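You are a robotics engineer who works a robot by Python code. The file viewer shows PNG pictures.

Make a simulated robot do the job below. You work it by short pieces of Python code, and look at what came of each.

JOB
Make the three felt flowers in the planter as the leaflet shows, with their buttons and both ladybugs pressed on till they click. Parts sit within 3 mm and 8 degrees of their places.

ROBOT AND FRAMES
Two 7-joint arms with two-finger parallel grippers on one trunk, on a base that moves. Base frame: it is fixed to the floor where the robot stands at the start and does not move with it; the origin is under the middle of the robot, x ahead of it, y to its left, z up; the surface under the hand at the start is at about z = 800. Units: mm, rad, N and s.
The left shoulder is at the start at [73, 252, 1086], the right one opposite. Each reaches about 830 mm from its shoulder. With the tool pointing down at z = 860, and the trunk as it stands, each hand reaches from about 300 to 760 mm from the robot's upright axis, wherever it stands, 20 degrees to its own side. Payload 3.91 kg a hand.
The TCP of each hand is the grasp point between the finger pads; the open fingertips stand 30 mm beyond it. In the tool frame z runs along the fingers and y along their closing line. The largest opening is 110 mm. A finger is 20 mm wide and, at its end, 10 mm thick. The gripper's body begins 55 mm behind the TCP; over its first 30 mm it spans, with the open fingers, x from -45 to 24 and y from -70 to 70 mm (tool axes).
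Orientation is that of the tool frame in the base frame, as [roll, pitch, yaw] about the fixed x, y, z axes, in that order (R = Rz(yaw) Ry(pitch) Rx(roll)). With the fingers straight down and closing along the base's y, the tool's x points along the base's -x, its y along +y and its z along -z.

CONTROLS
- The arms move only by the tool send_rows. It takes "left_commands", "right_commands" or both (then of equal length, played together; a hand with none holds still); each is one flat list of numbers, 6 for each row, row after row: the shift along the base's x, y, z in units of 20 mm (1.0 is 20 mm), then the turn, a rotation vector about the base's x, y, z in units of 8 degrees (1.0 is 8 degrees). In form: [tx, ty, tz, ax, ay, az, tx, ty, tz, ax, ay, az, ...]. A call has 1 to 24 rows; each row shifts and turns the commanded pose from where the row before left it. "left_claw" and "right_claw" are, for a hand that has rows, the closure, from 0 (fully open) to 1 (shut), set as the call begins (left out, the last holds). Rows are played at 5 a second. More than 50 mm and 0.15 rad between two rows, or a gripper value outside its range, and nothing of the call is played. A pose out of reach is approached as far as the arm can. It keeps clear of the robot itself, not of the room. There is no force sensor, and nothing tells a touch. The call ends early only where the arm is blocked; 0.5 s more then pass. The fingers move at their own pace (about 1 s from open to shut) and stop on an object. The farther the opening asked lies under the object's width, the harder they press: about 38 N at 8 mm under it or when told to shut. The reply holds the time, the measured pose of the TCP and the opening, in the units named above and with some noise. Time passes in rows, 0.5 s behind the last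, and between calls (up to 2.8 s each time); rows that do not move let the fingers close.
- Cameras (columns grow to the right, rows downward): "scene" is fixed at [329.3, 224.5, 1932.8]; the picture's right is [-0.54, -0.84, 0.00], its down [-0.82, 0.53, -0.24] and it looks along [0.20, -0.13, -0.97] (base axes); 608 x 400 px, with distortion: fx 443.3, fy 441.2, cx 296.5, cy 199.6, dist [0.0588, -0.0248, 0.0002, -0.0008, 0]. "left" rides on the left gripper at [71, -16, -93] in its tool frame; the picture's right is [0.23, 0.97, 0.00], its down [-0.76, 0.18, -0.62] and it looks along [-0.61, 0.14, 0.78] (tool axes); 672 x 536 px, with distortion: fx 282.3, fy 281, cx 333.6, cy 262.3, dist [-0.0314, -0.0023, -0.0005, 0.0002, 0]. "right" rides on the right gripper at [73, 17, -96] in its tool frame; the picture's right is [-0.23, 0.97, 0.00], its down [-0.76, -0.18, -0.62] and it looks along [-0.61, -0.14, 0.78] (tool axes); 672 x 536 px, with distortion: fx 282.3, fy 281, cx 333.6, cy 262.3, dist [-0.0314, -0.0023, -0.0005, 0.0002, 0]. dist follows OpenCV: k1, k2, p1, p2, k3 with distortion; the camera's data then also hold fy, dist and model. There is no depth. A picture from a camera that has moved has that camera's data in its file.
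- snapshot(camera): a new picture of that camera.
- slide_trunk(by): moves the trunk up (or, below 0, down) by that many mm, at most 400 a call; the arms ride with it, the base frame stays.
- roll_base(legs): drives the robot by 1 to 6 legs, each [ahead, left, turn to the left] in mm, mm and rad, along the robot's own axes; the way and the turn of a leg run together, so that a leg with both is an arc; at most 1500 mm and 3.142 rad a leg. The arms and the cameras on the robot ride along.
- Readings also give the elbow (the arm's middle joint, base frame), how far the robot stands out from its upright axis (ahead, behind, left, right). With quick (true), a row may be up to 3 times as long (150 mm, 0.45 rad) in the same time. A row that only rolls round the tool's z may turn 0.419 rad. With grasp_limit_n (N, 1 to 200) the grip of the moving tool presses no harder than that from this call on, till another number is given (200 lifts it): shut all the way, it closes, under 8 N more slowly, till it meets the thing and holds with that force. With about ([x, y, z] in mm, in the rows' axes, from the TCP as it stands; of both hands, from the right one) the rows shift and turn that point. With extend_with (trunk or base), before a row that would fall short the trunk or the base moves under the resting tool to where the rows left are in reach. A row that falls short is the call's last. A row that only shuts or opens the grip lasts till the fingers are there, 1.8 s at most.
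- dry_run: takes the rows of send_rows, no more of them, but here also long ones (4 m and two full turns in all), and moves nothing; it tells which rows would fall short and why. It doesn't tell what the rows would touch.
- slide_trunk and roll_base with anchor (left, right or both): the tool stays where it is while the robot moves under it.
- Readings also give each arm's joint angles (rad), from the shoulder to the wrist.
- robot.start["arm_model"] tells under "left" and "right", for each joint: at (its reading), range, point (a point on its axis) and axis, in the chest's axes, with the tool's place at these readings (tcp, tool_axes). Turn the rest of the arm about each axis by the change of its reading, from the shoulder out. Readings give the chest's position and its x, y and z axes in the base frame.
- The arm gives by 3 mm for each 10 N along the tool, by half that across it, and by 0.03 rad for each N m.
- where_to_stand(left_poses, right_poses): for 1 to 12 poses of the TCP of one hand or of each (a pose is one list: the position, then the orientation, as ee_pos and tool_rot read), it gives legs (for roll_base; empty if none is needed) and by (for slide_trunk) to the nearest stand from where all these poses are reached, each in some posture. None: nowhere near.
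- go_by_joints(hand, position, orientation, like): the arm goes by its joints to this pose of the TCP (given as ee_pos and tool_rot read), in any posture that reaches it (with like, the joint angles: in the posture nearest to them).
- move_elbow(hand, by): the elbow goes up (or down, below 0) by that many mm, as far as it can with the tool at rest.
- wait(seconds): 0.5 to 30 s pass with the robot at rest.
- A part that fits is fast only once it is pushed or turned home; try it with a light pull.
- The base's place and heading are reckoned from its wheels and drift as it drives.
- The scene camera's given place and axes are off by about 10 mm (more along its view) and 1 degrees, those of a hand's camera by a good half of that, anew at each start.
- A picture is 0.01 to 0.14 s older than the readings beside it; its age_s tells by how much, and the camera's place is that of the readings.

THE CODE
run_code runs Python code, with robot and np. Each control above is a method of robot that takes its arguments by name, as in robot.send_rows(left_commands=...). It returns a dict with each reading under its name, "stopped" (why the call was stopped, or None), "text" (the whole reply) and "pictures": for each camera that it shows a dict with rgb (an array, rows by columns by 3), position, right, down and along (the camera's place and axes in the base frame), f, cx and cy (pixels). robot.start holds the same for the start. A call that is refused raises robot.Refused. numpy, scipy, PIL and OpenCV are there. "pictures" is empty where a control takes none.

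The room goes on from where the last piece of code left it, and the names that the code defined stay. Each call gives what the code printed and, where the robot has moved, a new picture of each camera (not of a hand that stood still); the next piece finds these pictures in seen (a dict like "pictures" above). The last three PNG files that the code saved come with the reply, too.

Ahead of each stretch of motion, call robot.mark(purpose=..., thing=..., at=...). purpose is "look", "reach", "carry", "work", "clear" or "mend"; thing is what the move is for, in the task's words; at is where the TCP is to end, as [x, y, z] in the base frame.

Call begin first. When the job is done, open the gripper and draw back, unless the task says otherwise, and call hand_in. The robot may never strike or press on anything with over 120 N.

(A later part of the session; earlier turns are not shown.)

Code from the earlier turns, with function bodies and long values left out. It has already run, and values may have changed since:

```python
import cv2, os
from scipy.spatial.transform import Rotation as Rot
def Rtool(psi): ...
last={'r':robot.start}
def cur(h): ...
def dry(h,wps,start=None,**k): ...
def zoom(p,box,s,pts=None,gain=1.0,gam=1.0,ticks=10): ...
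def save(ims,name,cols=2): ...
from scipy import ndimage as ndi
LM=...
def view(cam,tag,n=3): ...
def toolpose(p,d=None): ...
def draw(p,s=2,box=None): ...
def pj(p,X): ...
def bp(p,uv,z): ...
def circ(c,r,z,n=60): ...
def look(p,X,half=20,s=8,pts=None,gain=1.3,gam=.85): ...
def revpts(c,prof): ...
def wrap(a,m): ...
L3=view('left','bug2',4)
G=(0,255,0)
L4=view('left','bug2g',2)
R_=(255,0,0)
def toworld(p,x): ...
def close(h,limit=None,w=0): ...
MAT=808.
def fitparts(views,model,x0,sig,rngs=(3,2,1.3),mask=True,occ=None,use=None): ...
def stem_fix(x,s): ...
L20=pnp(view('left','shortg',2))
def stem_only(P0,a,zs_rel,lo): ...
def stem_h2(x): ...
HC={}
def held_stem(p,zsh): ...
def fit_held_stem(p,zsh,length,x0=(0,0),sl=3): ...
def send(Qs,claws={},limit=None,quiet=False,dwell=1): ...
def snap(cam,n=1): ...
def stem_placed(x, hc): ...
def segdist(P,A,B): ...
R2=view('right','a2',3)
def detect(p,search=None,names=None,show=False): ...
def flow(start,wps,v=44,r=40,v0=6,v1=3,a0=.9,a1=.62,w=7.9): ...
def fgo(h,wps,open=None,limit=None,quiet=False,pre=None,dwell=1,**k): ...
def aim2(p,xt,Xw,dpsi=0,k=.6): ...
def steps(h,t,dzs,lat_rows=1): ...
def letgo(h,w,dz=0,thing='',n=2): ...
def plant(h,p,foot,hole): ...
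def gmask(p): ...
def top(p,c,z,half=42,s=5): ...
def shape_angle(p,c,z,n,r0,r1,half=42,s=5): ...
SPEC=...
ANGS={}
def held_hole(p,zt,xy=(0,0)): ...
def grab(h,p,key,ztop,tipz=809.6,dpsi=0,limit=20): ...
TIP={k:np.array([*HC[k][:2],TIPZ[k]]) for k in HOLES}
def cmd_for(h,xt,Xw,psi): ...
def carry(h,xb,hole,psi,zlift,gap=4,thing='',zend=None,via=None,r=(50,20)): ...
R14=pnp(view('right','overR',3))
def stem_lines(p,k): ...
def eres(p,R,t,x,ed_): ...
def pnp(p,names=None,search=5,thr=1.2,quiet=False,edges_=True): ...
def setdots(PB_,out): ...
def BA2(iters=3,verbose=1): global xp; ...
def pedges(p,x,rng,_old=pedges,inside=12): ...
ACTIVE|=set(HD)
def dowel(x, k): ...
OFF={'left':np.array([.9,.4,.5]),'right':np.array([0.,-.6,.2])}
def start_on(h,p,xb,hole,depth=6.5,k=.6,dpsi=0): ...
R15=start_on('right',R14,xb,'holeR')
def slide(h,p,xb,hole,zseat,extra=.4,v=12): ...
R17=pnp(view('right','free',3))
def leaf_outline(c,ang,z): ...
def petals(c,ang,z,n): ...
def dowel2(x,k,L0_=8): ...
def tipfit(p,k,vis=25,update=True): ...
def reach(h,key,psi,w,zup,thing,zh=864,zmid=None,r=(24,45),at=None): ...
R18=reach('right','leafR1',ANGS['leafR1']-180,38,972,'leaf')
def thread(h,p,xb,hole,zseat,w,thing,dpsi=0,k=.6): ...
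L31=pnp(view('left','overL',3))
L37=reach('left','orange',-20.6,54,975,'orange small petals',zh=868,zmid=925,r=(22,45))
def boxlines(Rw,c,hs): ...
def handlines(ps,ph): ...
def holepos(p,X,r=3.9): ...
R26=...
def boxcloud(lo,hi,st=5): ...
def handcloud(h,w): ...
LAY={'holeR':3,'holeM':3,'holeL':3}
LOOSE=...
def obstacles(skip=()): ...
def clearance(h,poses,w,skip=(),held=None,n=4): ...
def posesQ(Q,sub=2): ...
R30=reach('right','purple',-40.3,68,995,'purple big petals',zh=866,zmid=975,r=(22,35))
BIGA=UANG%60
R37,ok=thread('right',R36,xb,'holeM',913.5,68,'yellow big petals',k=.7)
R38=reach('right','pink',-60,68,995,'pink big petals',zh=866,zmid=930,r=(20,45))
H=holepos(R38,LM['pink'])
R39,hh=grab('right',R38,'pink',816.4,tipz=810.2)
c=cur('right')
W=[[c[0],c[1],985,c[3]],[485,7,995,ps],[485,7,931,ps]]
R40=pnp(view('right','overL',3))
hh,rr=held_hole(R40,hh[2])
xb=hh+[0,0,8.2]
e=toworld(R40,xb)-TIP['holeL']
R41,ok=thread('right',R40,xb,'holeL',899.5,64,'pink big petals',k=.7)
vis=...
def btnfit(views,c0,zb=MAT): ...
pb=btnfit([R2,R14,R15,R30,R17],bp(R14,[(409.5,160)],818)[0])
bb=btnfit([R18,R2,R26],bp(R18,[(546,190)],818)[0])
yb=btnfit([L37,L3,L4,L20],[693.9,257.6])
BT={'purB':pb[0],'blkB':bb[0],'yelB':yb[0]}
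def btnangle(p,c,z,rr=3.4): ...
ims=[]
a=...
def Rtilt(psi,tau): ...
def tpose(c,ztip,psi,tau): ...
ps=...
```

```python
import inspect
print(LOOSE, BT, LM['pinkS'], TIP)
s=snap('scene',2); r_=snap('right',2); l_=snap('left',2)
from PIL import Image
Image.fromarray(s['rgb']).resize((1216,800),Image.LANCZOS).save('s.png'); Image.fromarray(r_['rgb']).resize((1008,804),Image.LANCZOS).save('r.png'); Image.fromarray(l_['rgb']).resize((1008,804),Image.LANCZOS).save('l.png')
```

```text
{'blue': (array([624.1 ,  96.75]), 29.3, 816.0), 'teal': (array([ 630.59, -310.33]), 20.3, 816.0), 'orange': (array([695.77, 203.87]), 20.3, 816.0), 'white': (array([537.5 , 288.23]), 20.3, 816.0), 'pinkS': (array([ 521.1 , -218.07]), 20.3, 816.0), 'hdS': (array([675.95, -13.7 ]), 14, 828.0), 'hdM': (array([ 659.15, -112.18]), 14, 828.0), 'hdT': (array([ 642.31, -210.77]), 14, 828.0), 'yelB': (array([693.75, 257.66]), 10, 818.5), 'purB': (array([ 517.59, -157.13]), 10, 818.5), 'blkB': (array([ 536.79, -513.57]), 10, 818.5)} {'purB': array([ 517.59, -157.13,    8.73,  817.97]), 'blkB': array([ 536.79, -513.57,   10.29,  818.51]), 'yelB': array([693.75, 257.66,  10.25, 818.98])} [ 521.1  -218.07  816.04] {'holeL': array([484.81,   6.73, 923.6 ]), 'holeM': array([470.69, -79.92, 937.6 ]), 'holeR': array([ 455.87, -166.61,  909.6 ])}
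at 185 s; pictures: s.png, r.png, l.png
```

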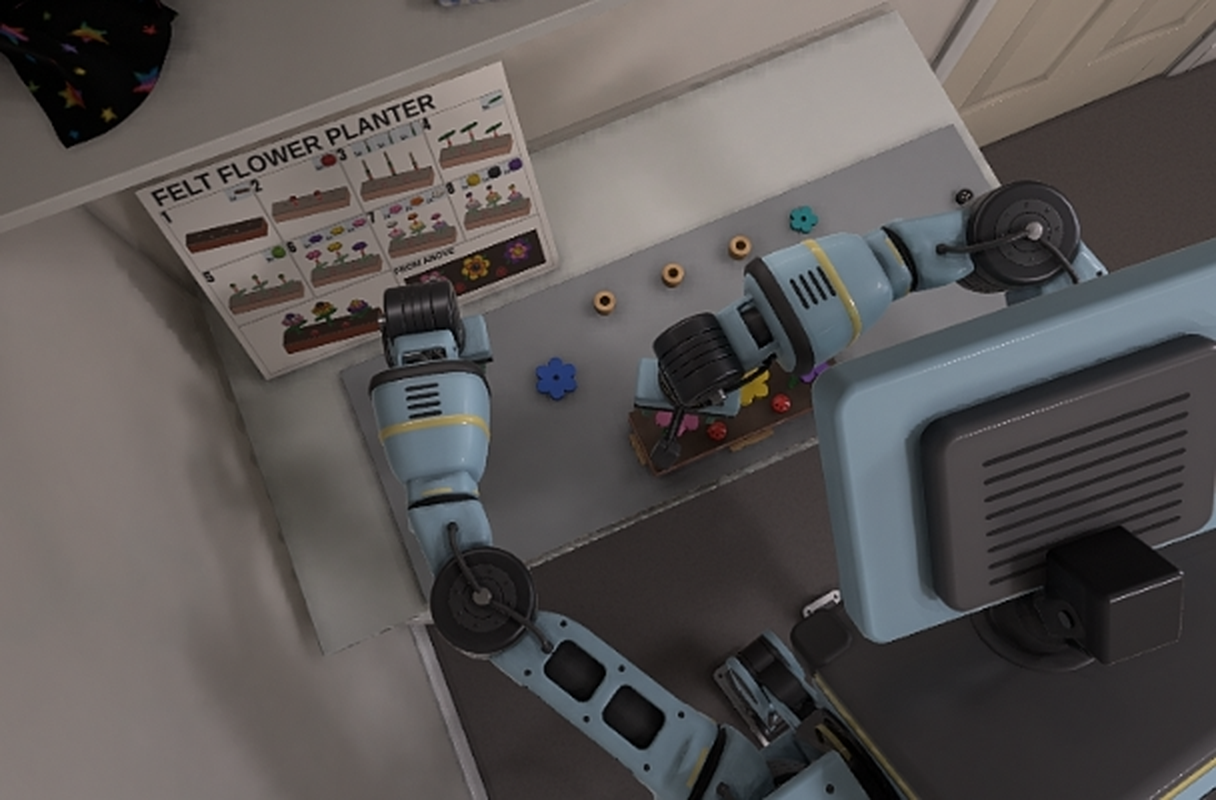

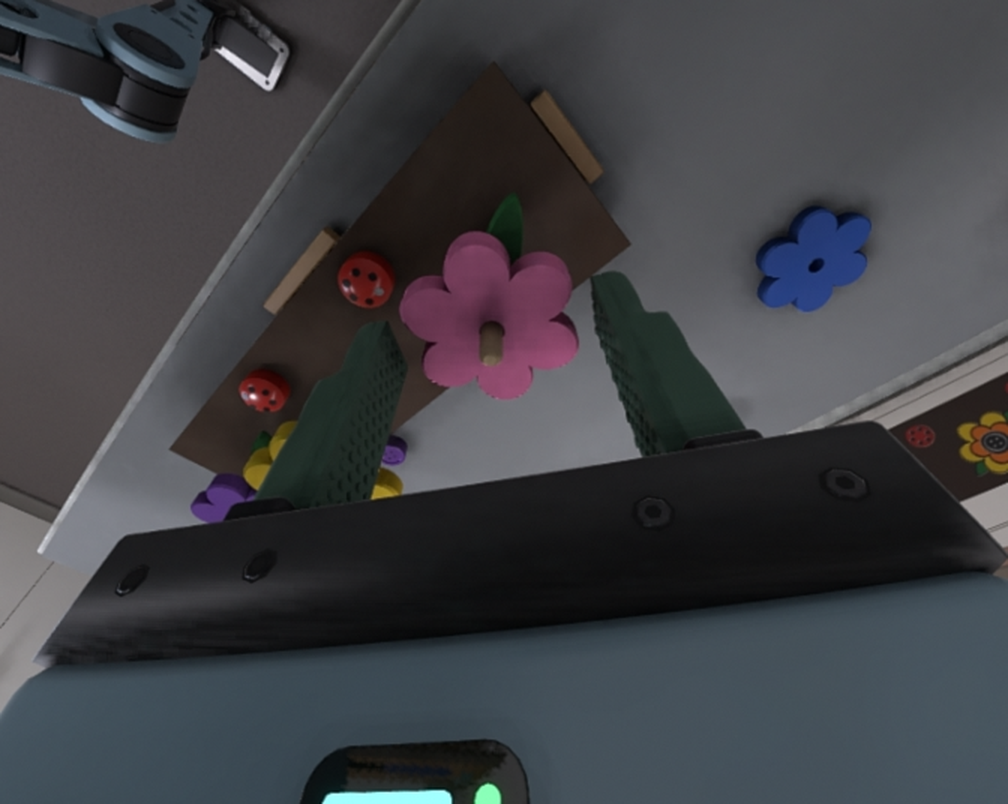

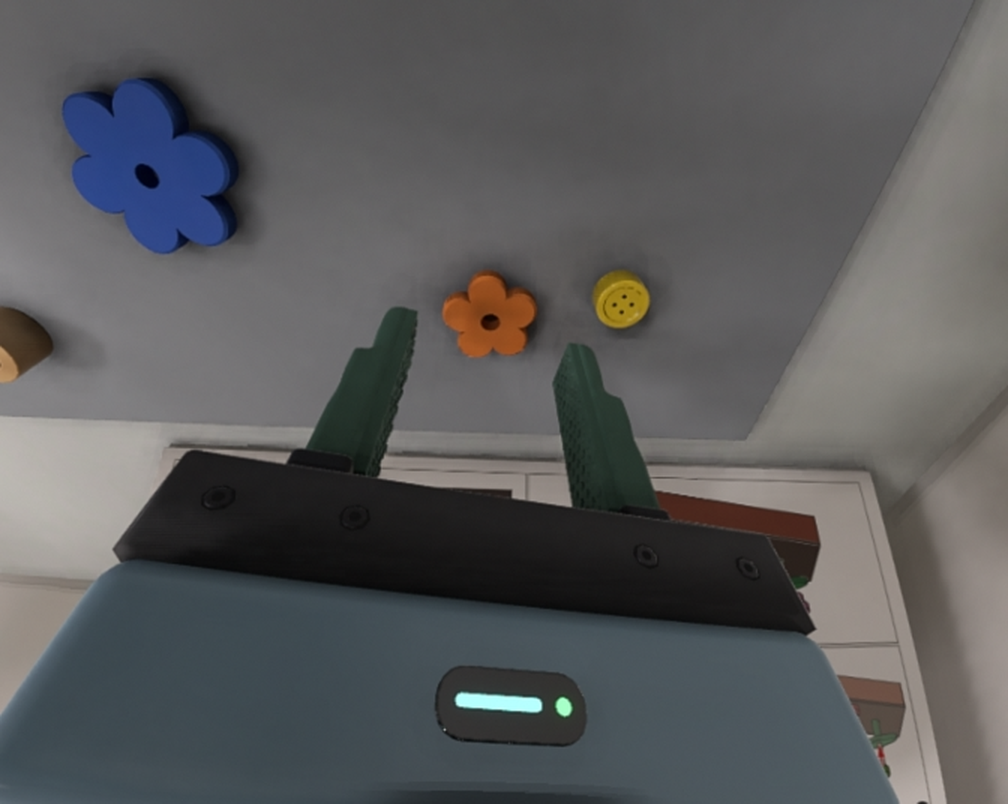

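```python
h='right'; c=cur(h); P_=LM['pinkS'][:2]-OFF[h][:2]
for zup,zmid,r in ((990,975,(24,45)),(995,970,(26,50)),(985,960,(24,45))):
    W=[[c[0],c[1],zup,c[3]],[P_[0],P_[1],zmid,-45.3],[P_[0],P_[1],866,-45.3]]
    Q=flow(c,W,r=list(r),v0=10)
    print(len(Q),clearance(h,posesQ(Q[2:]),50,skip=('pinkS',),n=6))
print(dry(h,W))
print(clearance(h,[(Rtool(-45.3),np.r_[LM['pinkS'][:2],840.2])],50,skip=('pinkS',),n=6))
```

```text
14 [(('finger', 'planter'), 17.3), (('finger', 'holeM dowel'), 17.3), (('finger', 'holeL dowel'), 30.2), (('finger', 'holeM big'), 30.7), (('finger', 'purB'), 31.1), (('finger', 'holeL big'), 38.3)]
14 [(('finger', 'planter'), 17.3), (('finger', 'holeM dowel'), 19.4), (('finger', 'holeL dowel'), 30.6), (('finger', 'purB'), 31.1), (('finger', 'holeM big'), 32.1), (('finger', 'holeL big'), 38.2)]
13 [(('finger', 'holeM dowel'), 9.9), (('finger', 'planter'), 17.3), (('finger', 'holeM big'), 22.1), (('finger', 'holeL dowel'), 27.5), (('finger', 'purB'), 31.1), (('finger', 'holeM bead'), 32.1)]
every row is in reach
[(('finger', 'planter'), 16.7), (('camera', 'holeR dowel'), 20.0), (('finger', 'purB'), 26.2), (('camera', 'holeM big'), 28.3), (('body', 'holeR big'), 29.6), (('camera', 'holeR big'), 31.5)]
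at 185 s; pictures: scene
```

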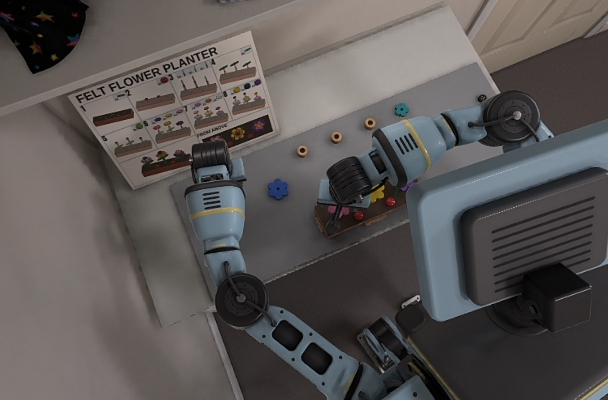

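```python
h='right'; c=cur(h)
W=[[c[0],c[1],998,c[3]],[P_[0],P_[1],975,-45.3],[P_[0],P_[1],870,-45.3]]
Q=flow(c,W,r=[26,50],v0=10); cl=clearance(h,posesQ(Q[2:]),64,skip=('pinkS',),n=6); print(cl)
assert cl[0][1]>9
R42=reach('right','pinkS',-45.3,None,998,'small pink petals',zh=870,zmid=975,r=(26,50))
H=holepos(R42,[*LM['pinkS'][:2],816.1]); print(H)
a,vis,rm=shape_angle(R42,H[0],816.1,*SPEC['pinkS']); print(a,rm)
save([draw(R42),vis],'a.png')
```

```text
[(('finger', 'planter'), 17.5), (('finger', 'holeM dowel'), 23.2), (('finger', 'holeM big'), 31.1), (('finger', 'purB'), 33.3), (('finger', 'holeL dowel'), 36.0), (('finger', 'holeL big'), 38.9)]
t=188.2 right cmd [ 521.1  -217.47  870.    -45.3 ] read [ 522.2 -218.7  872.4] [  0.09   0.   -45.24] grip 64.2 q [ 2.27  0.58 -1.86  1.81 -1.48  1.34 -1.15]
  edges 30 0.1 sd [0.11 0.3  0.69] right pinkS 1 med 0.21 d [ 0.04 -0.09  0.12  0.41 -1.22  3.07] {}
(array([ 521.08, -218.02,  816.1 ]), np.float64(3.864812403877386), np.float64(0.08289625555144653))
9.000090103552443 20.05691900566984
at 188 s; pictures: scene, right
```

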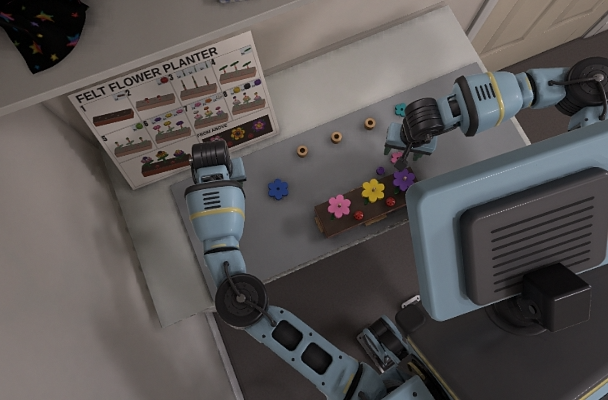

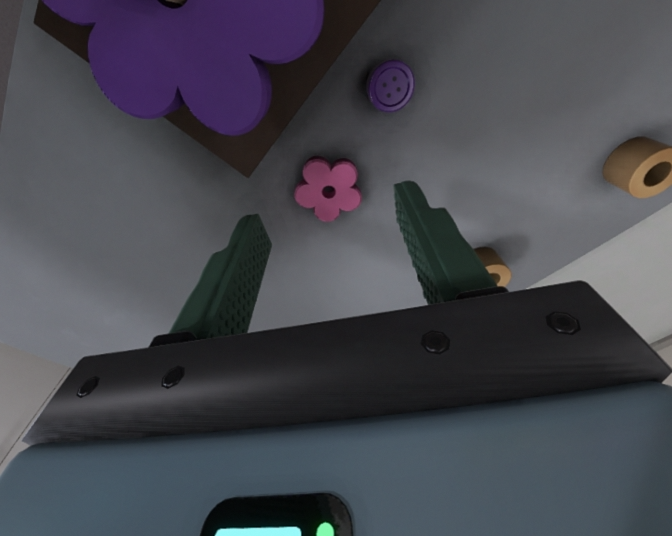

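```python
x,e,n=btnfit([R42],(518.1,-158.6)); print('purB',x,e,n); b=btnangle(R42,x[:2],818.3); print(np.degrees(-np.angle(-b[0]))/4, np.degrees(np.angle(-b[0]))/4,b)
def grab(h,p,key,ztop,tipz=810.2,dpsi=0,limit=20,w=None,dy=0):
    H=holepos(p,[*LM[key][:2],ztop])[0]; t=aim2(p,[0,dy,30],[H[0],H[1],tipz],dpsi,k=.6); c=cur(h); m=t.copy(); m[2]=c[2]-10
    ACTIVE.discard(key)
    fgo(h,[m,t],open=w,r=5,v=14,v0=5,dwell=0,quiet=True); r=close(h,limit)
    q=pnp(view(h,key+'held',2)); zt=toolpose(q)[1][2]-ztop; hh,rr=held_hole(q,zt); print('held hole (tool)',hh,'r',round(rr,2),'tips z',toworld(q,[0,0,30])[2].round(2))
    return q,hh
# closing axis: tool y in base
print(Rtool(-45.3)[:,1], 'petal dirs',[(9+72*i) for i in range(5)])
save([top(R42,x[:2],818.3,14,14),top(R42,LM['pinkS'],816.1,28,7)],'a.png')
```

```text
purB [ 519.36 -158.44    9.68  808.6 ] 0.2011589822883989 74
-16.95917658484523 16.95917658484523 (np.complex128(-0.04678215536457786-0.11484643556617427j), np.float64(-1.25), np.float64(-0.25))
[0.71 0.7  0.  ] petal dirs [9, 81, 153, 225, 297]
at 188 s; pictures: a.png
```

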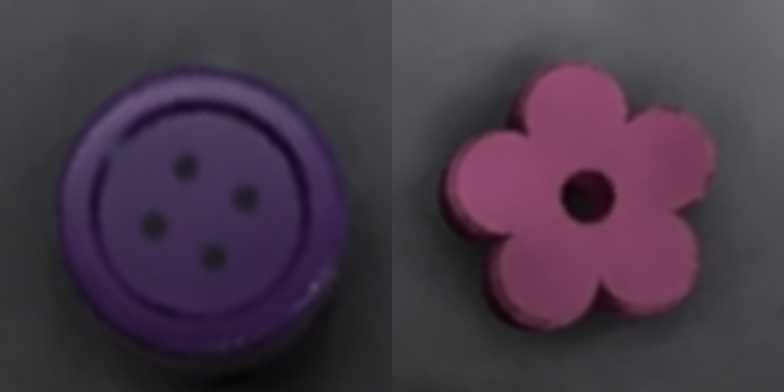

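```python
R43,hh=grab('right',R42,'pinkS',816.1,tipz=810.4,w=50,dy=1.15)
a,vis,rm=shape_angle(R43,toworld(R43,hh),816.1,*SPEC['pinkS']); print(a,rm)
save([draw(R43),vis],'a.png')
```

```text
t=190.5 right cmd [ 519.97 -217.88  838.48  -45.3 ] read [ 520.5 -218.4  839.9] [ -0.03   0.   -45.24] grip 36.5 q [ 2.22  0.57 -1.89  1.8  -1.54  1.3  -1.13]
  edges 19 0.09 sd [0.12 0.66 0.93] right pinkSheld 0 med None d [-0.03  0.03  0.13 -0.02 -0.86  1.68] {}
held hole (tool) [-0.3   0.92 24.05] r 3.92 tips z 810.15
9.24532919586754 20.319448811422028
at 191 s; pictures: scene, right
```

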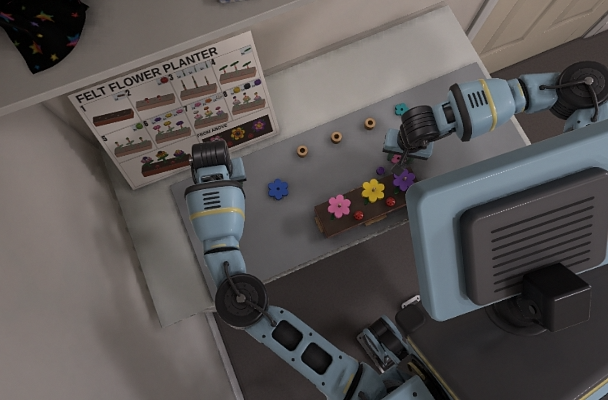

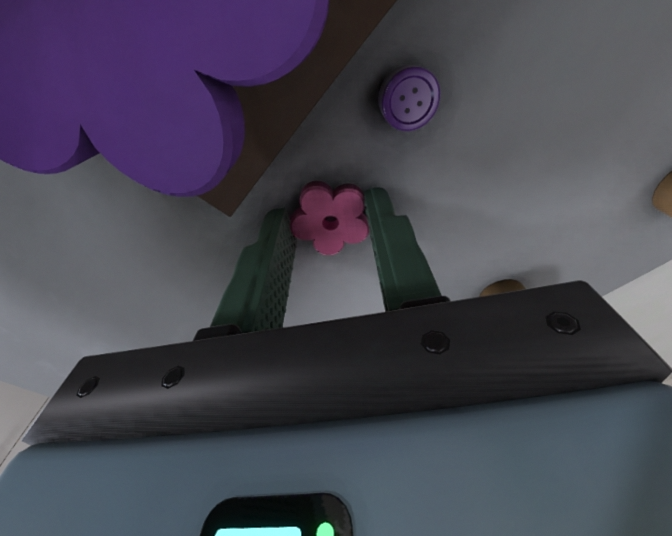

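```python
LOOSE.pop('pinkS',None)
xb=hh+[0,0,8]; psi=-45.3+wrap(-27.6-9.1,72); print('psi',psi)
psi=-45.3+35.3
h='right'; c=cur(h); t=cmd_for(h,xb,TIP['holeR']+[0,0,4],psi)
a=c.copy(); a[2]=972; b=t.copy(); b[2]=max(972,t[2]+24)
Q=flow(c,[a,b,t],r=[35,20],v0=7)
cl=clearance(h,posesQ(Q[:-3]),38,held=20.3,n=6); print(cl, t, dry(h,[a,b,t]))
print(clearance(h,[(Rtool(psi),np.r_[t[:2],893.5+32])],50,skip=('holeR',),n=6))
```

```text
psi -10.0
[(('finger', 'planter'), 15.9), (('held', 'planter'), 17.9), (('camera', 'holeR dowel'), 18.4), (('finger', 'purB'), 26.1), (('camera', 'holeM big'), 26.8), (('held', 'holeR dowel'), 28.3)] [ 455.42 -166.87  945.45  -10.  ] every row is in reach
[(('finger', 'holeM big'), 16.0), (('finger', 'holeM leaf'), 24.6), (('finger', 'holeM bead'), 36.3), (('finger', 'holeM dowel'), 38.6), (('body', 'holeM dowel'), 45.4), (('finger', 'holeM stem'), 47.0)]
at 191 s; pictures: scene
```

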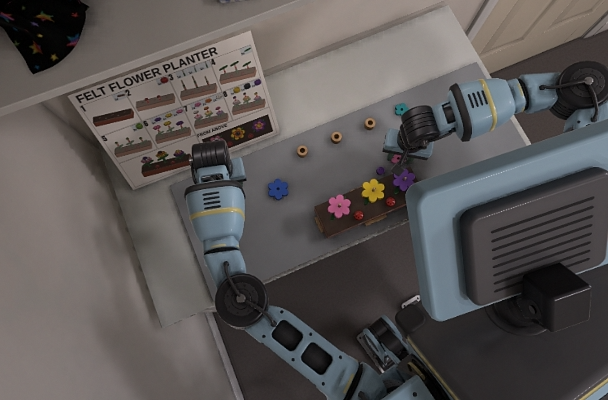

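```python
carry('right',xb,'holeR',psi,968,gap=4,thing='small pink petals',zend=893.5+32,r=(35,20))
R44=pnp(view('right','pinkS over',3))
hh2,rr=held_hole(R44,hh[2],hh[:2]); print('held',hh2,rr)
F=toworld(R44,xb); print('underside',F,'tip',TIP['holeR'])
a,vis,rm=shape_angle(R44,toworld(R44,hh),toworld(R44,hh)[2],*SPEC['pinkS']); print(a,rm)
save([zoom(R44,(250,130,410,290),5,[(pj(R44,TIP['holeR']),(255,0,0)),(pj(R44,F),(0,255,0))],1.5,.85),vis],'b.png')
```

```text
t=193.3 right cmd [ 455.42 -166.87  945.45  -10.  ] read [ 454.5 -167.2  948.2] [ 0.03 -0.06 -9.89] grip 36.5 q [ 2.39  0.51 -1.73  1.99 -1.35  1.46 -1.52]
  edges 27 0.09 sd [0.18 0.23 0.25] right pinkS over 11 med 0.08 d [-0.08 -0.02  0.1  -0.78 -0.35  2.05] {}
held [-0.24  0.94 24.05] 3.9059203103359206
underside [ 455.1  -166.4   915.45] tip [ 455.87 -166.61  909.6 ]
-26.536685715635013 22.232408776378687
at 193 s; pictures: scene, right, b.png
```

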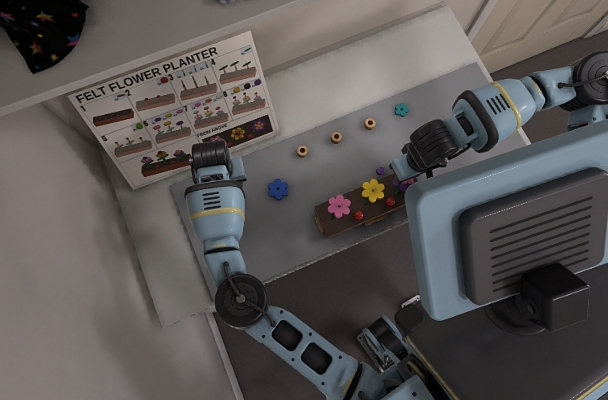

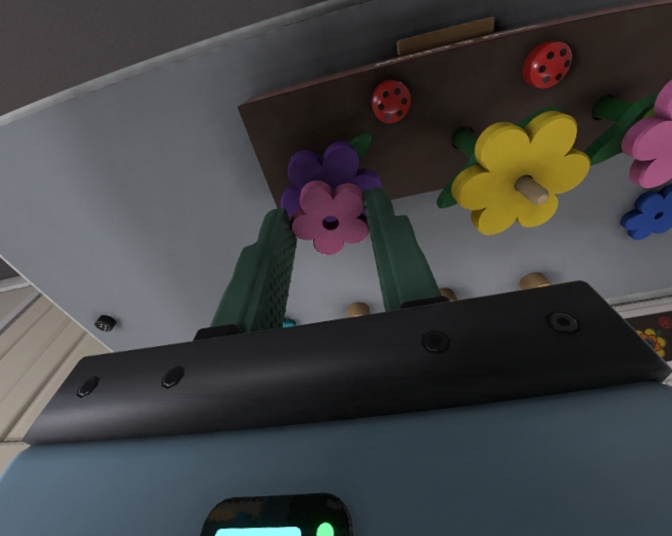

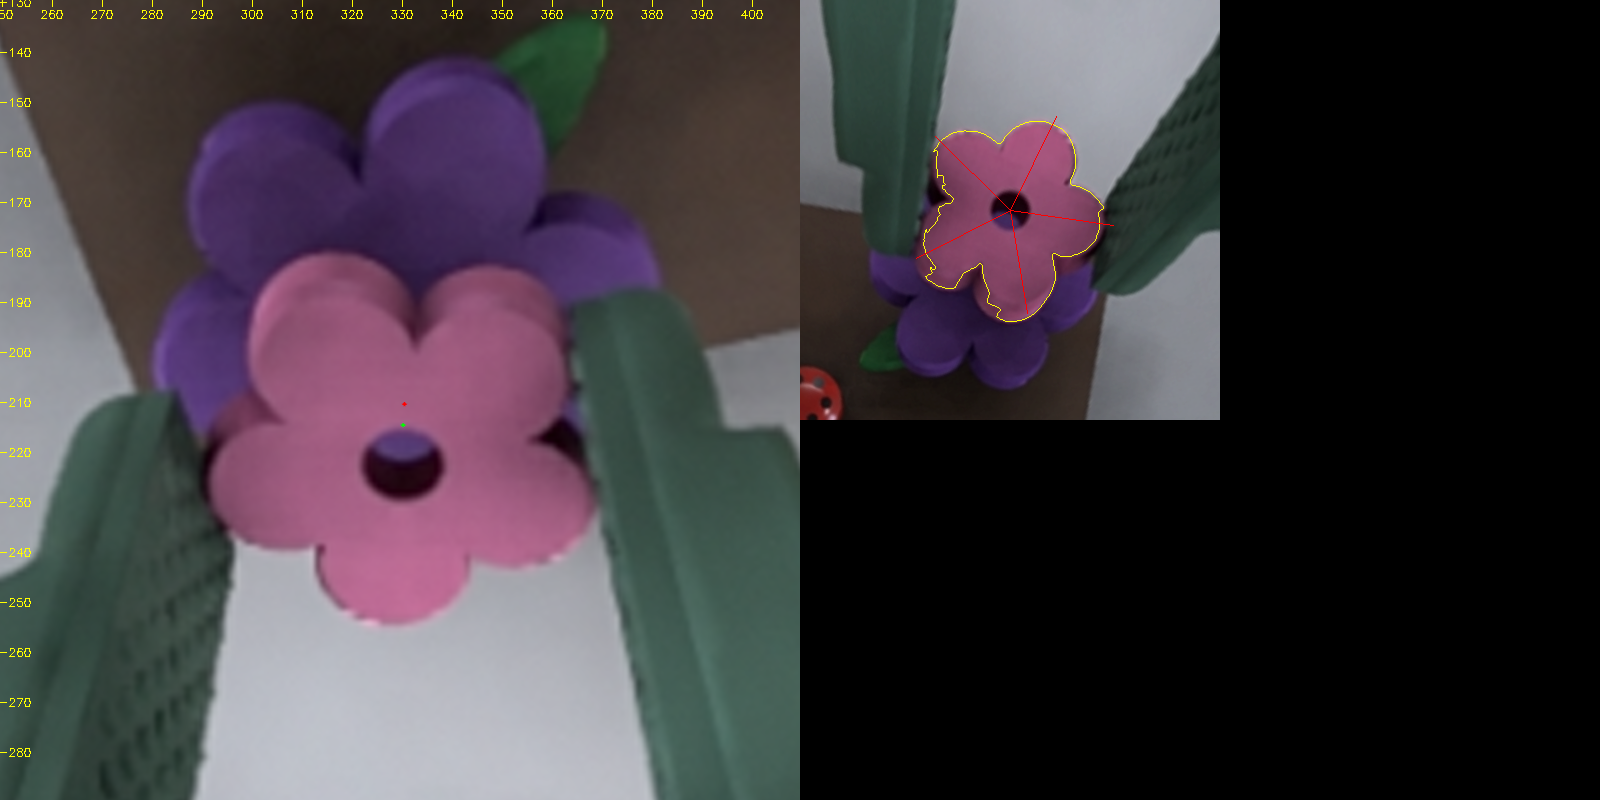

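```python
xb=(hh+hh2)/2+[0,0,8]
R45,ok=thread('right',R44,xb,'holeR',893.4,48,'small pink petals',dpsi=-1.0,k=.7); print(ok)
X=np.r_[HC['holeR'][:2],901.3]
a,vis,rm=shape_angle(R45,X,901.3,*SPEC['pinkS']); print(a,rm)
save([zoom(R45,(250,130,410,290),5,[(pj(R45,TIP['holeR']),(255,0,0))]+[(pj(R45,circ(X,3.9,901.3)),(0,255,0),1)],1.5,.85),vis],'c.png')
```

```text
t=194.6 right cmd [ 455.97 -167.    933.1   -11.  ] read [ 455.8 -167.8  933.4] [  0.03   0.06 -10.86] grip 36.5 q [ 2.37  0.5  -1.74  1.99 -1.38  1.44 -1.5 ]
  edges 27 0.1 sd [0.21 0.19 0.21] right on 10 med 0.13 d [ 0.01  0.03  0.1  -0.25 -0.5   2.1 ] {}
underside [ 456.14 -166.64  903.15] tip [ 455.87 -166.61  909.6 ] depth 6.45
shift in hand px [0.   0.32]
t=195.6 right cmd [ 455.74 -166.98  922.95  -11.  ] read [ 455.5 -167.   925.8] [  0.03   0.06 -10.86] grip 36.5 q [ 2.35  0.5  -1.75  2.   -1.4   1.43 -1.49]
  edges 26 0.1 sd [0.18 0.2  0.21] right seat 10 med 0.11 d [-0.04  0.06  0.12 -0.19 -0.5   2.6 ] {}
underside [ 455.96 -166.64  893.49] seat 893.4
  edges 23 0.1 sd [0.18 0.19 0.21] right free 10 med 0.11 d [-0.02  0.05  0.11 -0.36 -0.51  1.74] {}
True
-29.29093293820166 21.403737991294882
at 196 s; pictures: scene, right, c.png
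```

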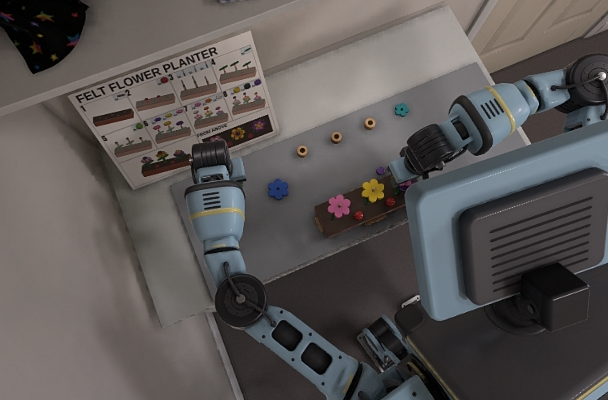

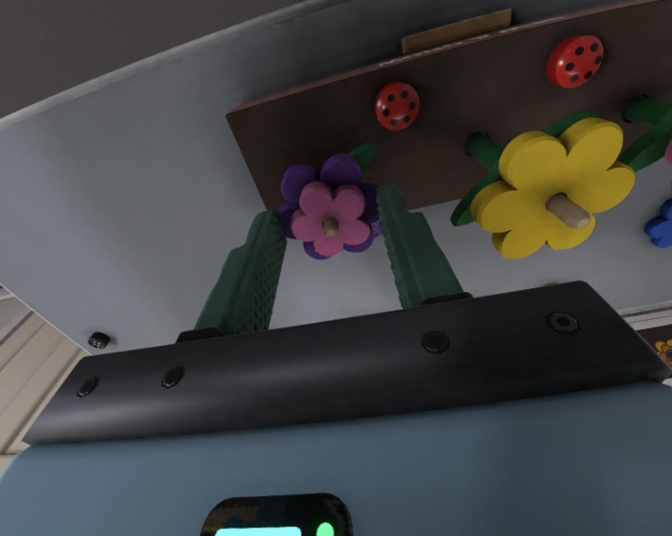

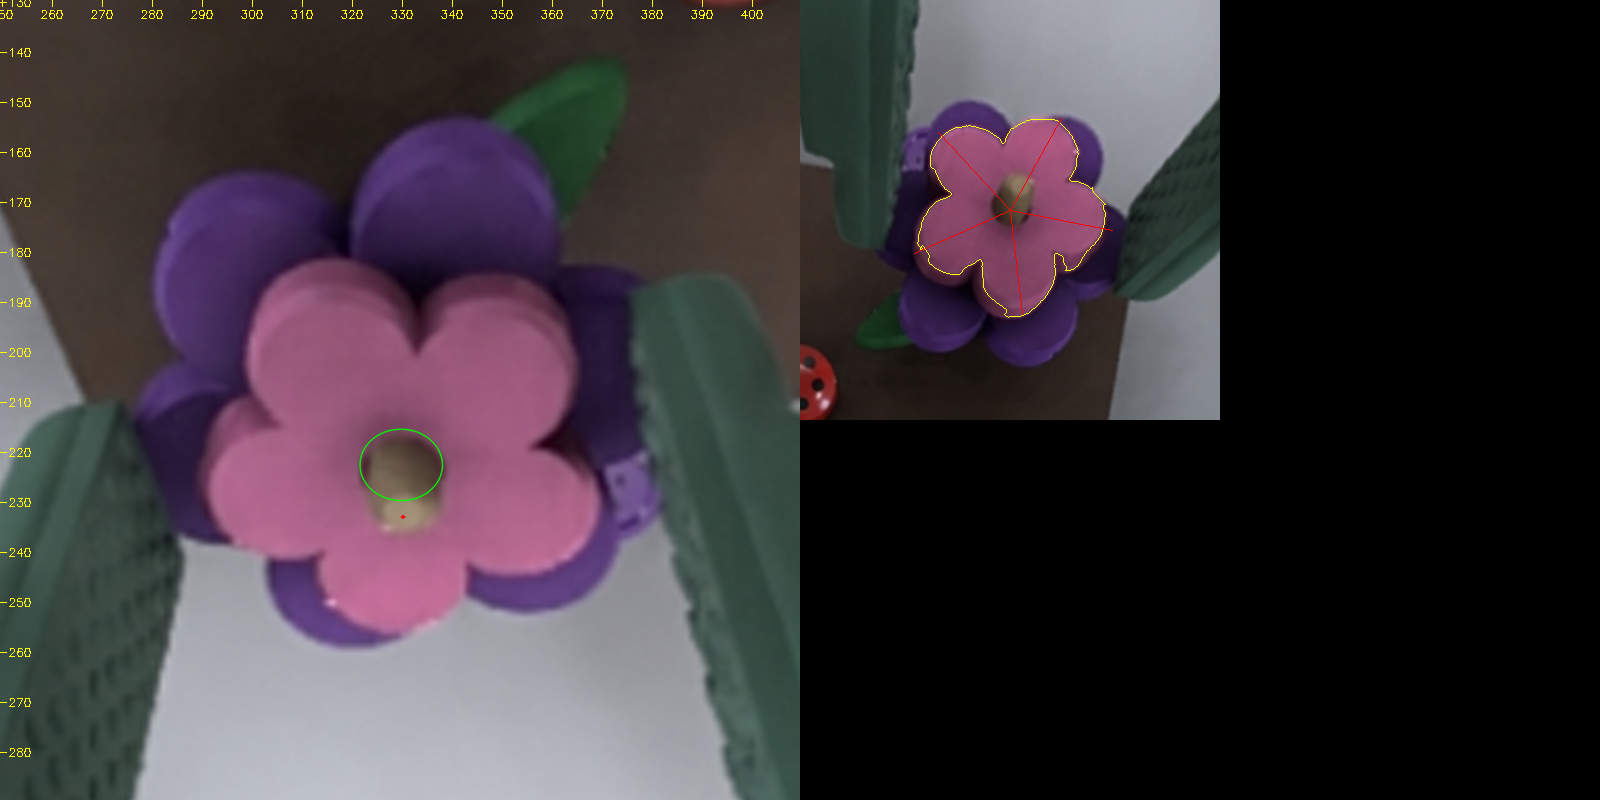

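```python
LAY['holeR']=5
PB=np.array([518.2,-158.6]); LOOSE['purB']=(PB,10.2,818.5)
L0=dict(LAY)
for k in LAY: LAY[k]=6
LAY['holeL']=5
for h in ('right','left'):
  for tau in (0,10,20):
    for psi in (-100,-80,-65,-55,-45,-35,-25,-10,5,20,35,50,65,80):
        if h=='right' and psi>25: continue
        if h=='left' and psi<-50: continue
        R,t=tpose(PB,810.4,psi,tau)
        print(h,tau,psi,clearance(h,[(R,t)],32,skip=('purB',),n=3))
LAY.update(L0)
```

```text
right 0 -100 [(('finger', 'holeR big'), 0.0), (('finger', 'planter'), 0.0), (('body', 'holeR dowel'), 0.0)]
right 0 -80 [(('finger', 'holeR big'), 0.0), (('finger', 'planter'), 0.0), (('body', 'holeR dowel'), 0.0)]
right 0 -65 [(('finger', 'holeR big'), 0.0), (('finger', 'planter'), 0.0), (('body', 'holeR dowel'), 0.0)]
right 0 -55 [(('finger', 'holeR big'), 0.0), (('finger', 'planter'), 0.0), (('body', 'holeR small'), 0.0)]
right 0 -45 [(('finger', 'planter'), 0.0), (('body', 'holeR small'), 0.0), (('camera', 'holeM dowel'), 0.0)]
right 0 -35 [(('camera', 'holeM dowel'), 0.0), (('camera', 'holeM small'), 0.0), (('camera', 'holeM button'), 0.0)]
right 0 -25 [(('camera', 'holeM small'), 0.0), (('body', 'holeR big'), 1.8), (('camera', 'holeM big'), 3.7)]
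right 0 -10 [(('body', 'holeM small'), 0.0), (('body', 'holeM big'), 3.8), (('body', 'holeR big'), 7.4)]
right 0 5 [(('body', 'holeM big'), 0.0), (('body', 'holeM small'), 0.0), (('body', 'holeM button'), 0.7)]
right 0 20 [(('finger', 'planter'), 0.0), (('body', 'holeM leaf'), 0.0), (('body', 'holeM big'), 0.0)]
right 10 -100 [(('finger', 'holeR big'), 0.0), (('finger', 'planter'), 0.0), (('body', 'holeR dowel'), 0.0)]
right 10 -80 [(('finger', 'holeR big'), 0.0), (('finger', 'planter'), 0.0), (('body', 'holeR dowel'), 0.0)]
right 10 -65 [(('finger', 'planter'), 0.0), (('body', 'holeR small'), 0.0), (('finger', 'holeR big'), 1.2)]
right 10 -55 [(('finger', 'planter'), 0.0), (('body', 'holeR small'), 0.3), (('body', 'holeR big'), 3.1)]
right 10 -45 [(('finger', 'planter'), 0.7), (('body', 'holeR big'), 4.7), (('body', 'holeR small'), 9.6)]
right 10 -35 [(('finger', 'planter'), 5.2), (('body', 'holeR big'), 10.0), (('camera', 'holeM small'), 10.4)]
right 10 -25 [(('camera', 'holeM small'), 9.9), (('finger', 'planter'), 10.0), (('camera', 'holeM button'), 13.6)]
right 10 -10 [(('body', 'holeM big'), 13.9), (('finger', 'planter'), 16.4), (('camera', 'holeM big'), 17.3)]
right 10 5 [(('body', 'holeM small'), 2.4), (('body', 'holeM big'), 7.6), (('finger', 'planter'), 10.2)]
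right 10 20 [(('body', 'holeM big'), 0.0), (('body', 'holeM small'), 0.0), (('body', 'holeM leaf'), 0.8)]
right 20 -100 [(('finger', 'holeR big'), 0.0), (('finger', 'planter'), 0.0), (('body', 'holeR dowel'), 0.0)]
right 20 -80 [(('finger', 'planter'), 0.0), (('body', 'holeR big'), 0.0), (('body', 'holeR small'), 0.0)]
right 20 -65 [(('finger', 'planter'), 0.0), (('body', 'holeR big'), 3.4), (('body', 'holeR small'), 5.5)]
right 20 -55 [(('finger', 'planter'), 0.0), (('body', 'holeR big'), 8.3), (('body', 'holeR small'), 15.7)]
right 20 -45 [(('finger', 'planter'), 3.7), (('body', 'holeR big'), 16.7), (('finger', 'holeR leaf'), 22.2)]
right 20 -35 [(('finger', 'planter'), 6.8), (('body', 'holeR big'), 24.6), (('finger', 'holeR leaf'), 27.8)]
right 20 -25 [(('finger', 'planter'), 10.4), (('camera', 'holeM big'), 29.0), (('camera', 'holeM small'), 30.1)]
right 20 -10 [(('finger', 'planter'), 16.8), (('camera', 'holeM big'), 28.4), (('camera', 'holeM small'), 29.3)]
right 20 5 [(('finger', 'planter'), 10.7), (('body', 'holeM big'), 17.1), (('body', 'holeM small'), 22.1)]
right 20 20 [(('finger', 'planter'), 5.3), (('body', 'holeM small'), 6.4), (('body', 'holeM big'), 6.9)]
left 0 -45 [(('finger', 'planter'), 0.0), (('body', 'holeR small'), 0.0), (('finger', 'holeR big'), 0.1)]
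left 0 -35 [(('body', 'holeR big'), 1.8), (('finger', 'planter'), 1.9), (('body', 'holeR small'), 2.7)]
left 0 -25 [(('body', 'holeR big'), 1.8), (('body', 'holeM big'), 6.7), (('finger', 'planter'), 6.8)]
left 0 -10 [(('body', 'holeM small'), 0.0), (('body', 'holeM big'), 3.8), (('body', 'holeR big'), 7.4)]
left 0 5 [(('body', 'holeM big'), 0.0), (('body', 'holeM small'), 0.0), (('body', 'holeM button'), 0.7)]
left 0 20 [(('finger', 'planter'), 0.0), (('body', 'holeM leaf'), 0.0), (('body', 'holeM big'), 0.0)]
left 0 35 [(('finger', 'planter'), 0.0), (('body', 'holeM leaf'), 0.0), (('body', 'holeM big'), 0.0)]
left 0 50 [(('finger', 'planter'), 0.0), (('body', 'holeM leaf'), 0.0), (('body', 'holeM big'), 0.0)]
left 0 65 [(('finger', 'holeR big'), 0.0), (('finger', 'planter'), 0.0), (('body', 'holeM leaf'), 0.0)]
left 0 80 [(('finger', 'holeR big'), 0.0), (('finger', 'planter'), 0.0), (('body', 'holeM leaf'), 0.0)]
left 10 -45 [(('finger', 'planter'), 0.7), (('body', 'holeR big'), 4.7), (('body', 'holeR small'), 9.6)]
left 10 -35 [(('finger', 'planter'), 5.2), (('body', 'holeR big'), 10.0), (('body', 'holeR small'), 17.8)]
left 10 -25 [(('finger', 'planter'), 10.0), (('body', 'holeR big'), 16.1), (('camera', 'holeR button'), 21.3)]
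left 10 -10 [(('body', 'holeM big'), 13.9), (('finger', 'planter'), 16.4), (('body', 'holeM small'), 19.4)]
left 10 5 [(('body', 'holeM small'), 2.4), (('body', 'holeM big'), 7.6), (('finger', 'planter'), 10.2)]
left 10 20 [(('body', 'holeM big'), 0.0), (('body', 'holeM small'), 0.0), (('body', 'holeM leaf'), 0.8)]
left 10 35 [(('finger', 'planter'), 0.0), (('body', 'holeM leaf'), 0.0), (('body', 'holeM big'), 0.0)]
left 10 50 [(('finger', 'planter'), 0.0), (('body', 'holeM leaf'), 0.0), (('body', 'holeM big'), 0.0)]
left 10 65 [(('finger', 'planter'), 0.0), (('body', 'holeM bead'), 0.0), (('body', 'holeM leaf'), 0.0)]
left 10 80 [(('finger', 'planter'), 0.0), (('body', 'holeM dowel'), 0.0), (('body', 'holeM bead'), 0.0)]
left 20 -45 [(('finger', 'planter'), 3.7), (('body', 'holeR big'), 16.7), (('finger', 'holeR leaf'), 22.2)]
left 20 -35 [(('finger', 'planter'), 6.8), (('body', 'holeR big'), 24.6), (('finger', 'holeR leaf'), 27.8)]
left 20 -25 [(('finger', 'planter'), 10.4), (('camera', 'holeR button'), 30.8), (('body', 'holeR big'), 31.2)]
left 20 -10 [(('finger', 'planter'), 16.8), (('camera', 'holeR button'), 33.3), (('body', 'holeM big'), 33.5)]
left 20 5 [(('finger', 'planter'), 10.7), (('body', 'holeM big'), 17.1), (('body', 'holeM small'), 22.1)]
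left 20 20 [(('finger', 'planter'), 5.3), (('body', 'holeM small'), 6.4), (('body', 'holeM big'), 6.9)]
left 20 35 [(('finger', 'planter'), 0.0), (('body', 'holeM big'), 0.0), (('body', 'holeM small'), 0.0)]
left 20 50 [(('finger', 'planter'), 0.0), (('body', 'holeM leaf'), 0.0), (('body', 'holeM big'), 0.0)]
left 20 65 [(('finger', 'planter'), 0.0), (('body', 'holeM bead'), 0.0), (('body', 'holeM leaf'), 0.0)]
left 20 80 [(('finger', 'planter'), 0.0), (('body', 'holeM stem'), 0.0), (('body', 'holeM dowel'), 0.0)]
at 196 s; pictures: none, as the robot has not moved
```

```python
print({k:LM[k][:2].round(0).tolist() for k in LM if not k.startswith('dot')})
h='right'; c=cur(h); P_=np.array([536.8,-513.4])-OFF[h][:2]
W=[[c[0],c[1],975,c[3]],[P_[0],P_[1],925,-57],[P_[0],P_[1],868,-57]]
Q=flow(c,W,r=[24,45],v0=10); print(len(Q),clearance(h,posesQ(Q[2:]),48,skip=('blkB',),n=4)); print(dry(h,W))
print(last['r']['text'])
```

```text
{'holeR': [455.0, -167.0], 'holeM': [470.0, -80.0], 'holeL': [485.0, 7.0], 'pinkS': [521.0, -218.0], 'teal': [631.0, -310.0], 'leafL': [550.0, 146.0], 'blue': [624.0, 97.0], 'orange': [696.0, 204.0], 'white': [537.0, 288.0], 'leafR1': [492.0, -405.0], 'leafR2': [345.0, -409.0], 'beadR1': [637.0, -357.0], 'beadL': [632.0, 1.0], 'purple': [577.0, -17.0], 'pink': [580.0, -457.0], 'yellow': [398.0, -471.0], 'beadR2': [401.0, -403.0], 'hdS': [676.0, -14.0], 'hdM': [659.0, -112.0], 'hdT': [642.0, -211.0]}
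15 [(('finger', 'holeR dowel'), 29.5), (('finger', 'holeR small'), 36.0), (('finger', 'holeM big'), 38.7), (('finger', 'holeR big'), 42.9)]
every row is in reach
t: 196.4
left_ee_pos: [695.9, 203.7, 867.7]
left_tool_rot: [-3.141, 0.001, 2.78]
left_grip_width: 54.0
left_joint angles: [2.107, 0.489, -1.676, 0.908, 1.635, -1.487, 0.056]
left_elbow: [404.8, 303.6, 1077.2]
right_ee_pos: [455.0, -167.1, 925.0]
right_tool_rot: [3.141, -0.001, 2.952]
right_grip_width: 47.6
right_joint angles: [2.353, 0.504, -1.754, 1.998, -1.4, 1.428, -1.491]
right_elbow: [389.2, -465.4, 1152.4]
right joints allow a turn about the tool's z of: [4.887, -1.396]
trunk travel left (down, up): [-350.0, 164.0]
robot x, y, heading: [24.8, -80.2, -0.0]
stands out: [722.0, 307.0, 449.0, 452.0]
chest position: [78.2, -79.9, 1095.3]
chest axes: [[0.8589, -0.0011, -0.5121], [0.0012, 1.0, 0.0], [0.5121, -0.0006, 0.8589]]
at 196 s; pictures: scene
```

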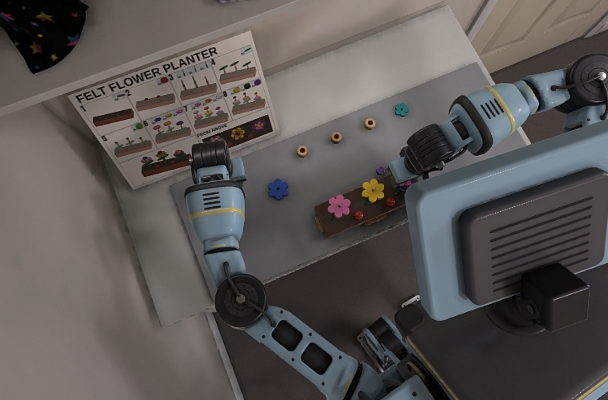

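```python
R46=reach('right','blkB',-57,None,975,'black button',zh=868,zmid=925,at=[536.8,-513.4,818])
x,e,n=btnfit([R46],(536.8,-513.4)); print('blkB',x,e,n); b=btnangle(R46,x[:2],817.8); print(np.degrees(np.angle(-b[0]))/4,b)
save([top(R46,x[:2],818.3,14,14),look(R46,[x[0],x[1],814],24,8,gain=2,gam=.6)],'d.png')
```

```text
t=199.5 right cmd [ 536.8 -512.8  868.   -57. ] read [ 537.1 -515.7  868.4] [ -0.21   0.17 -56.87] grip 47.9 q [ 2.28  1.16 -1.88  1.64 -1.51  1.42 -1.68]
  edges 0  sd [1. 1. 1.] right blkB 0 med None d [ 0.03  0.27  0.13  0.3  -2.9   0.4 ] {}
blkB [ 537.14 -513.36   10.23  818.18] 0.09877264393107055 84
31.369316717726694 (np.complex128(0.2181312068924047-0.3060654693127345j), np.float64(0.0), np.float64(0.0))
at 200 s; pictures: scene, right, d.png
```

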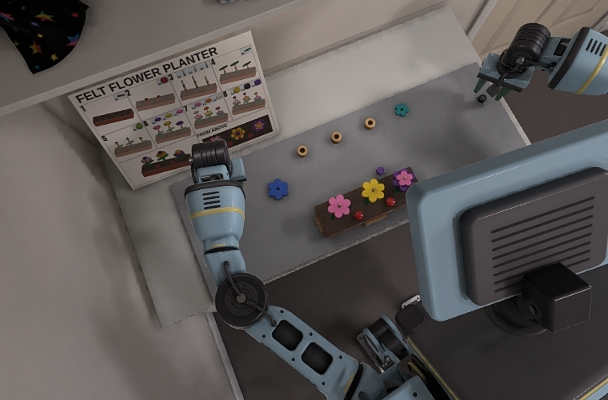

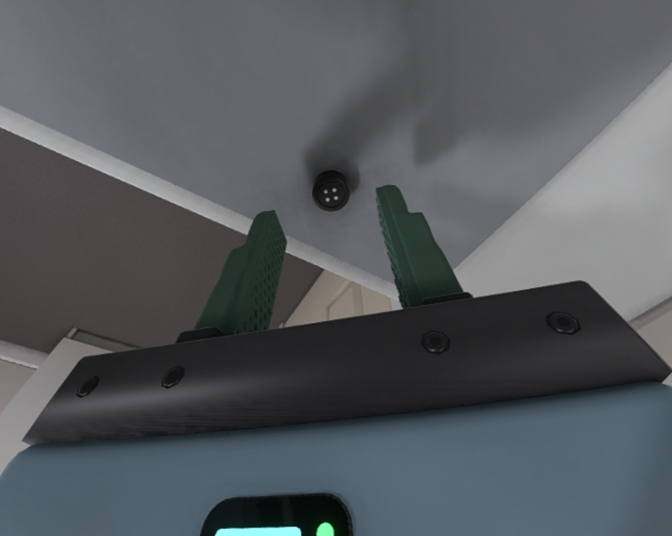

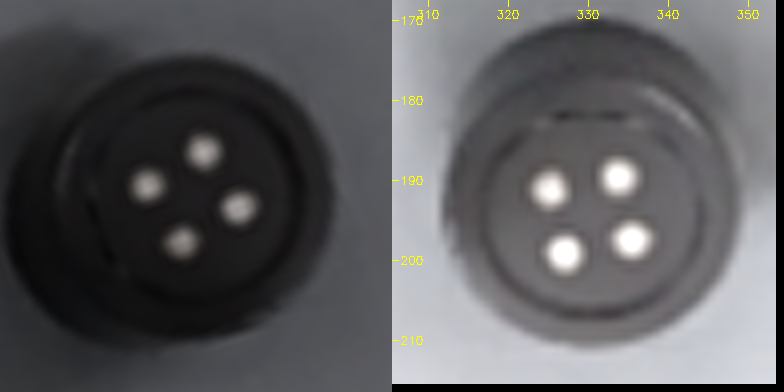

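```python
L38=pnp(view('left','orange',3))
H=holepos(L38,[*LM['orange'][:2],816.1]); print(H)
a,vis,rm=shape_angle(L38,H[0],816.1,*SPEC['orange']); print(a,rm)
ydir=np.degrees(np.arctan2(*Rtool(cur('left')[3])[1::-1,1])); print('ydir',ydir,'petal-y',wrap(a-ydir,72))
dy=-1.15 if abs(wrap(a-ydir,72))<18 else 1.15
print('dy',dy, clearance('left',[(Rtool(-20.6),np.r_[H[0][:2],840.2])],54,skip=('orange',)))
robot.mark(purpose='reach',thing='small orange petals',at=[float(H[0][0]),float(H[0][1]),840.])
L39,hh=grab('left',L38,'orange',816.1,tipz=810.3,dy=dy)
a,vis,rm=shape_angle(L39,toworld(L39,hh),816.1,*SPEC['orange']); print(a,rm)
save([zoom(L39,(250,130,410,290),5,None,1.5,.85),vis],'e.png')
```

```text
edges 0  sd [0.24 0.19 0.3 ] left orange 2 med 0.07 d [-0.03 -0.05 -0.22  0.76  0.68 -0.24] {}
(array([696.12, 203.97, 816.1 ]), np.float64(3.8694462708152937), np.float64(0.09156672622933582))
32.8968376258217 22.44370735863396
ydir 69.4 petal-y 35.4968376258217
dy 1.15 [(('finger', 'yelB'), 6.7), (('finger', 'blue'), 55.4), (('body', 'yelB'), 76.7), (('body', 'blue'), 83.6)]
t=201.9 left cmd [694.86 202.34 840.24 -20.6 ] read [694.8 203.3 841.5] [ -0.03  -0.06 -20.72] grip 36.5 q [ 2.06  0.47 -1.68  0.89  1.62 -1.44  0.05]
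  edges 0  sd [0.25 0.85 0.89] left orangeheld 1 med 0.01 d [-0.04 -0.05 -0.11  0.51  1.37  0.94] {}
held hole (tool) [-0.57  1.11 25.09] r 3.94 tips z 811.19
34.59092576111869 23.23101375317057
at 202 s; pictures: scene, left, e.png
```

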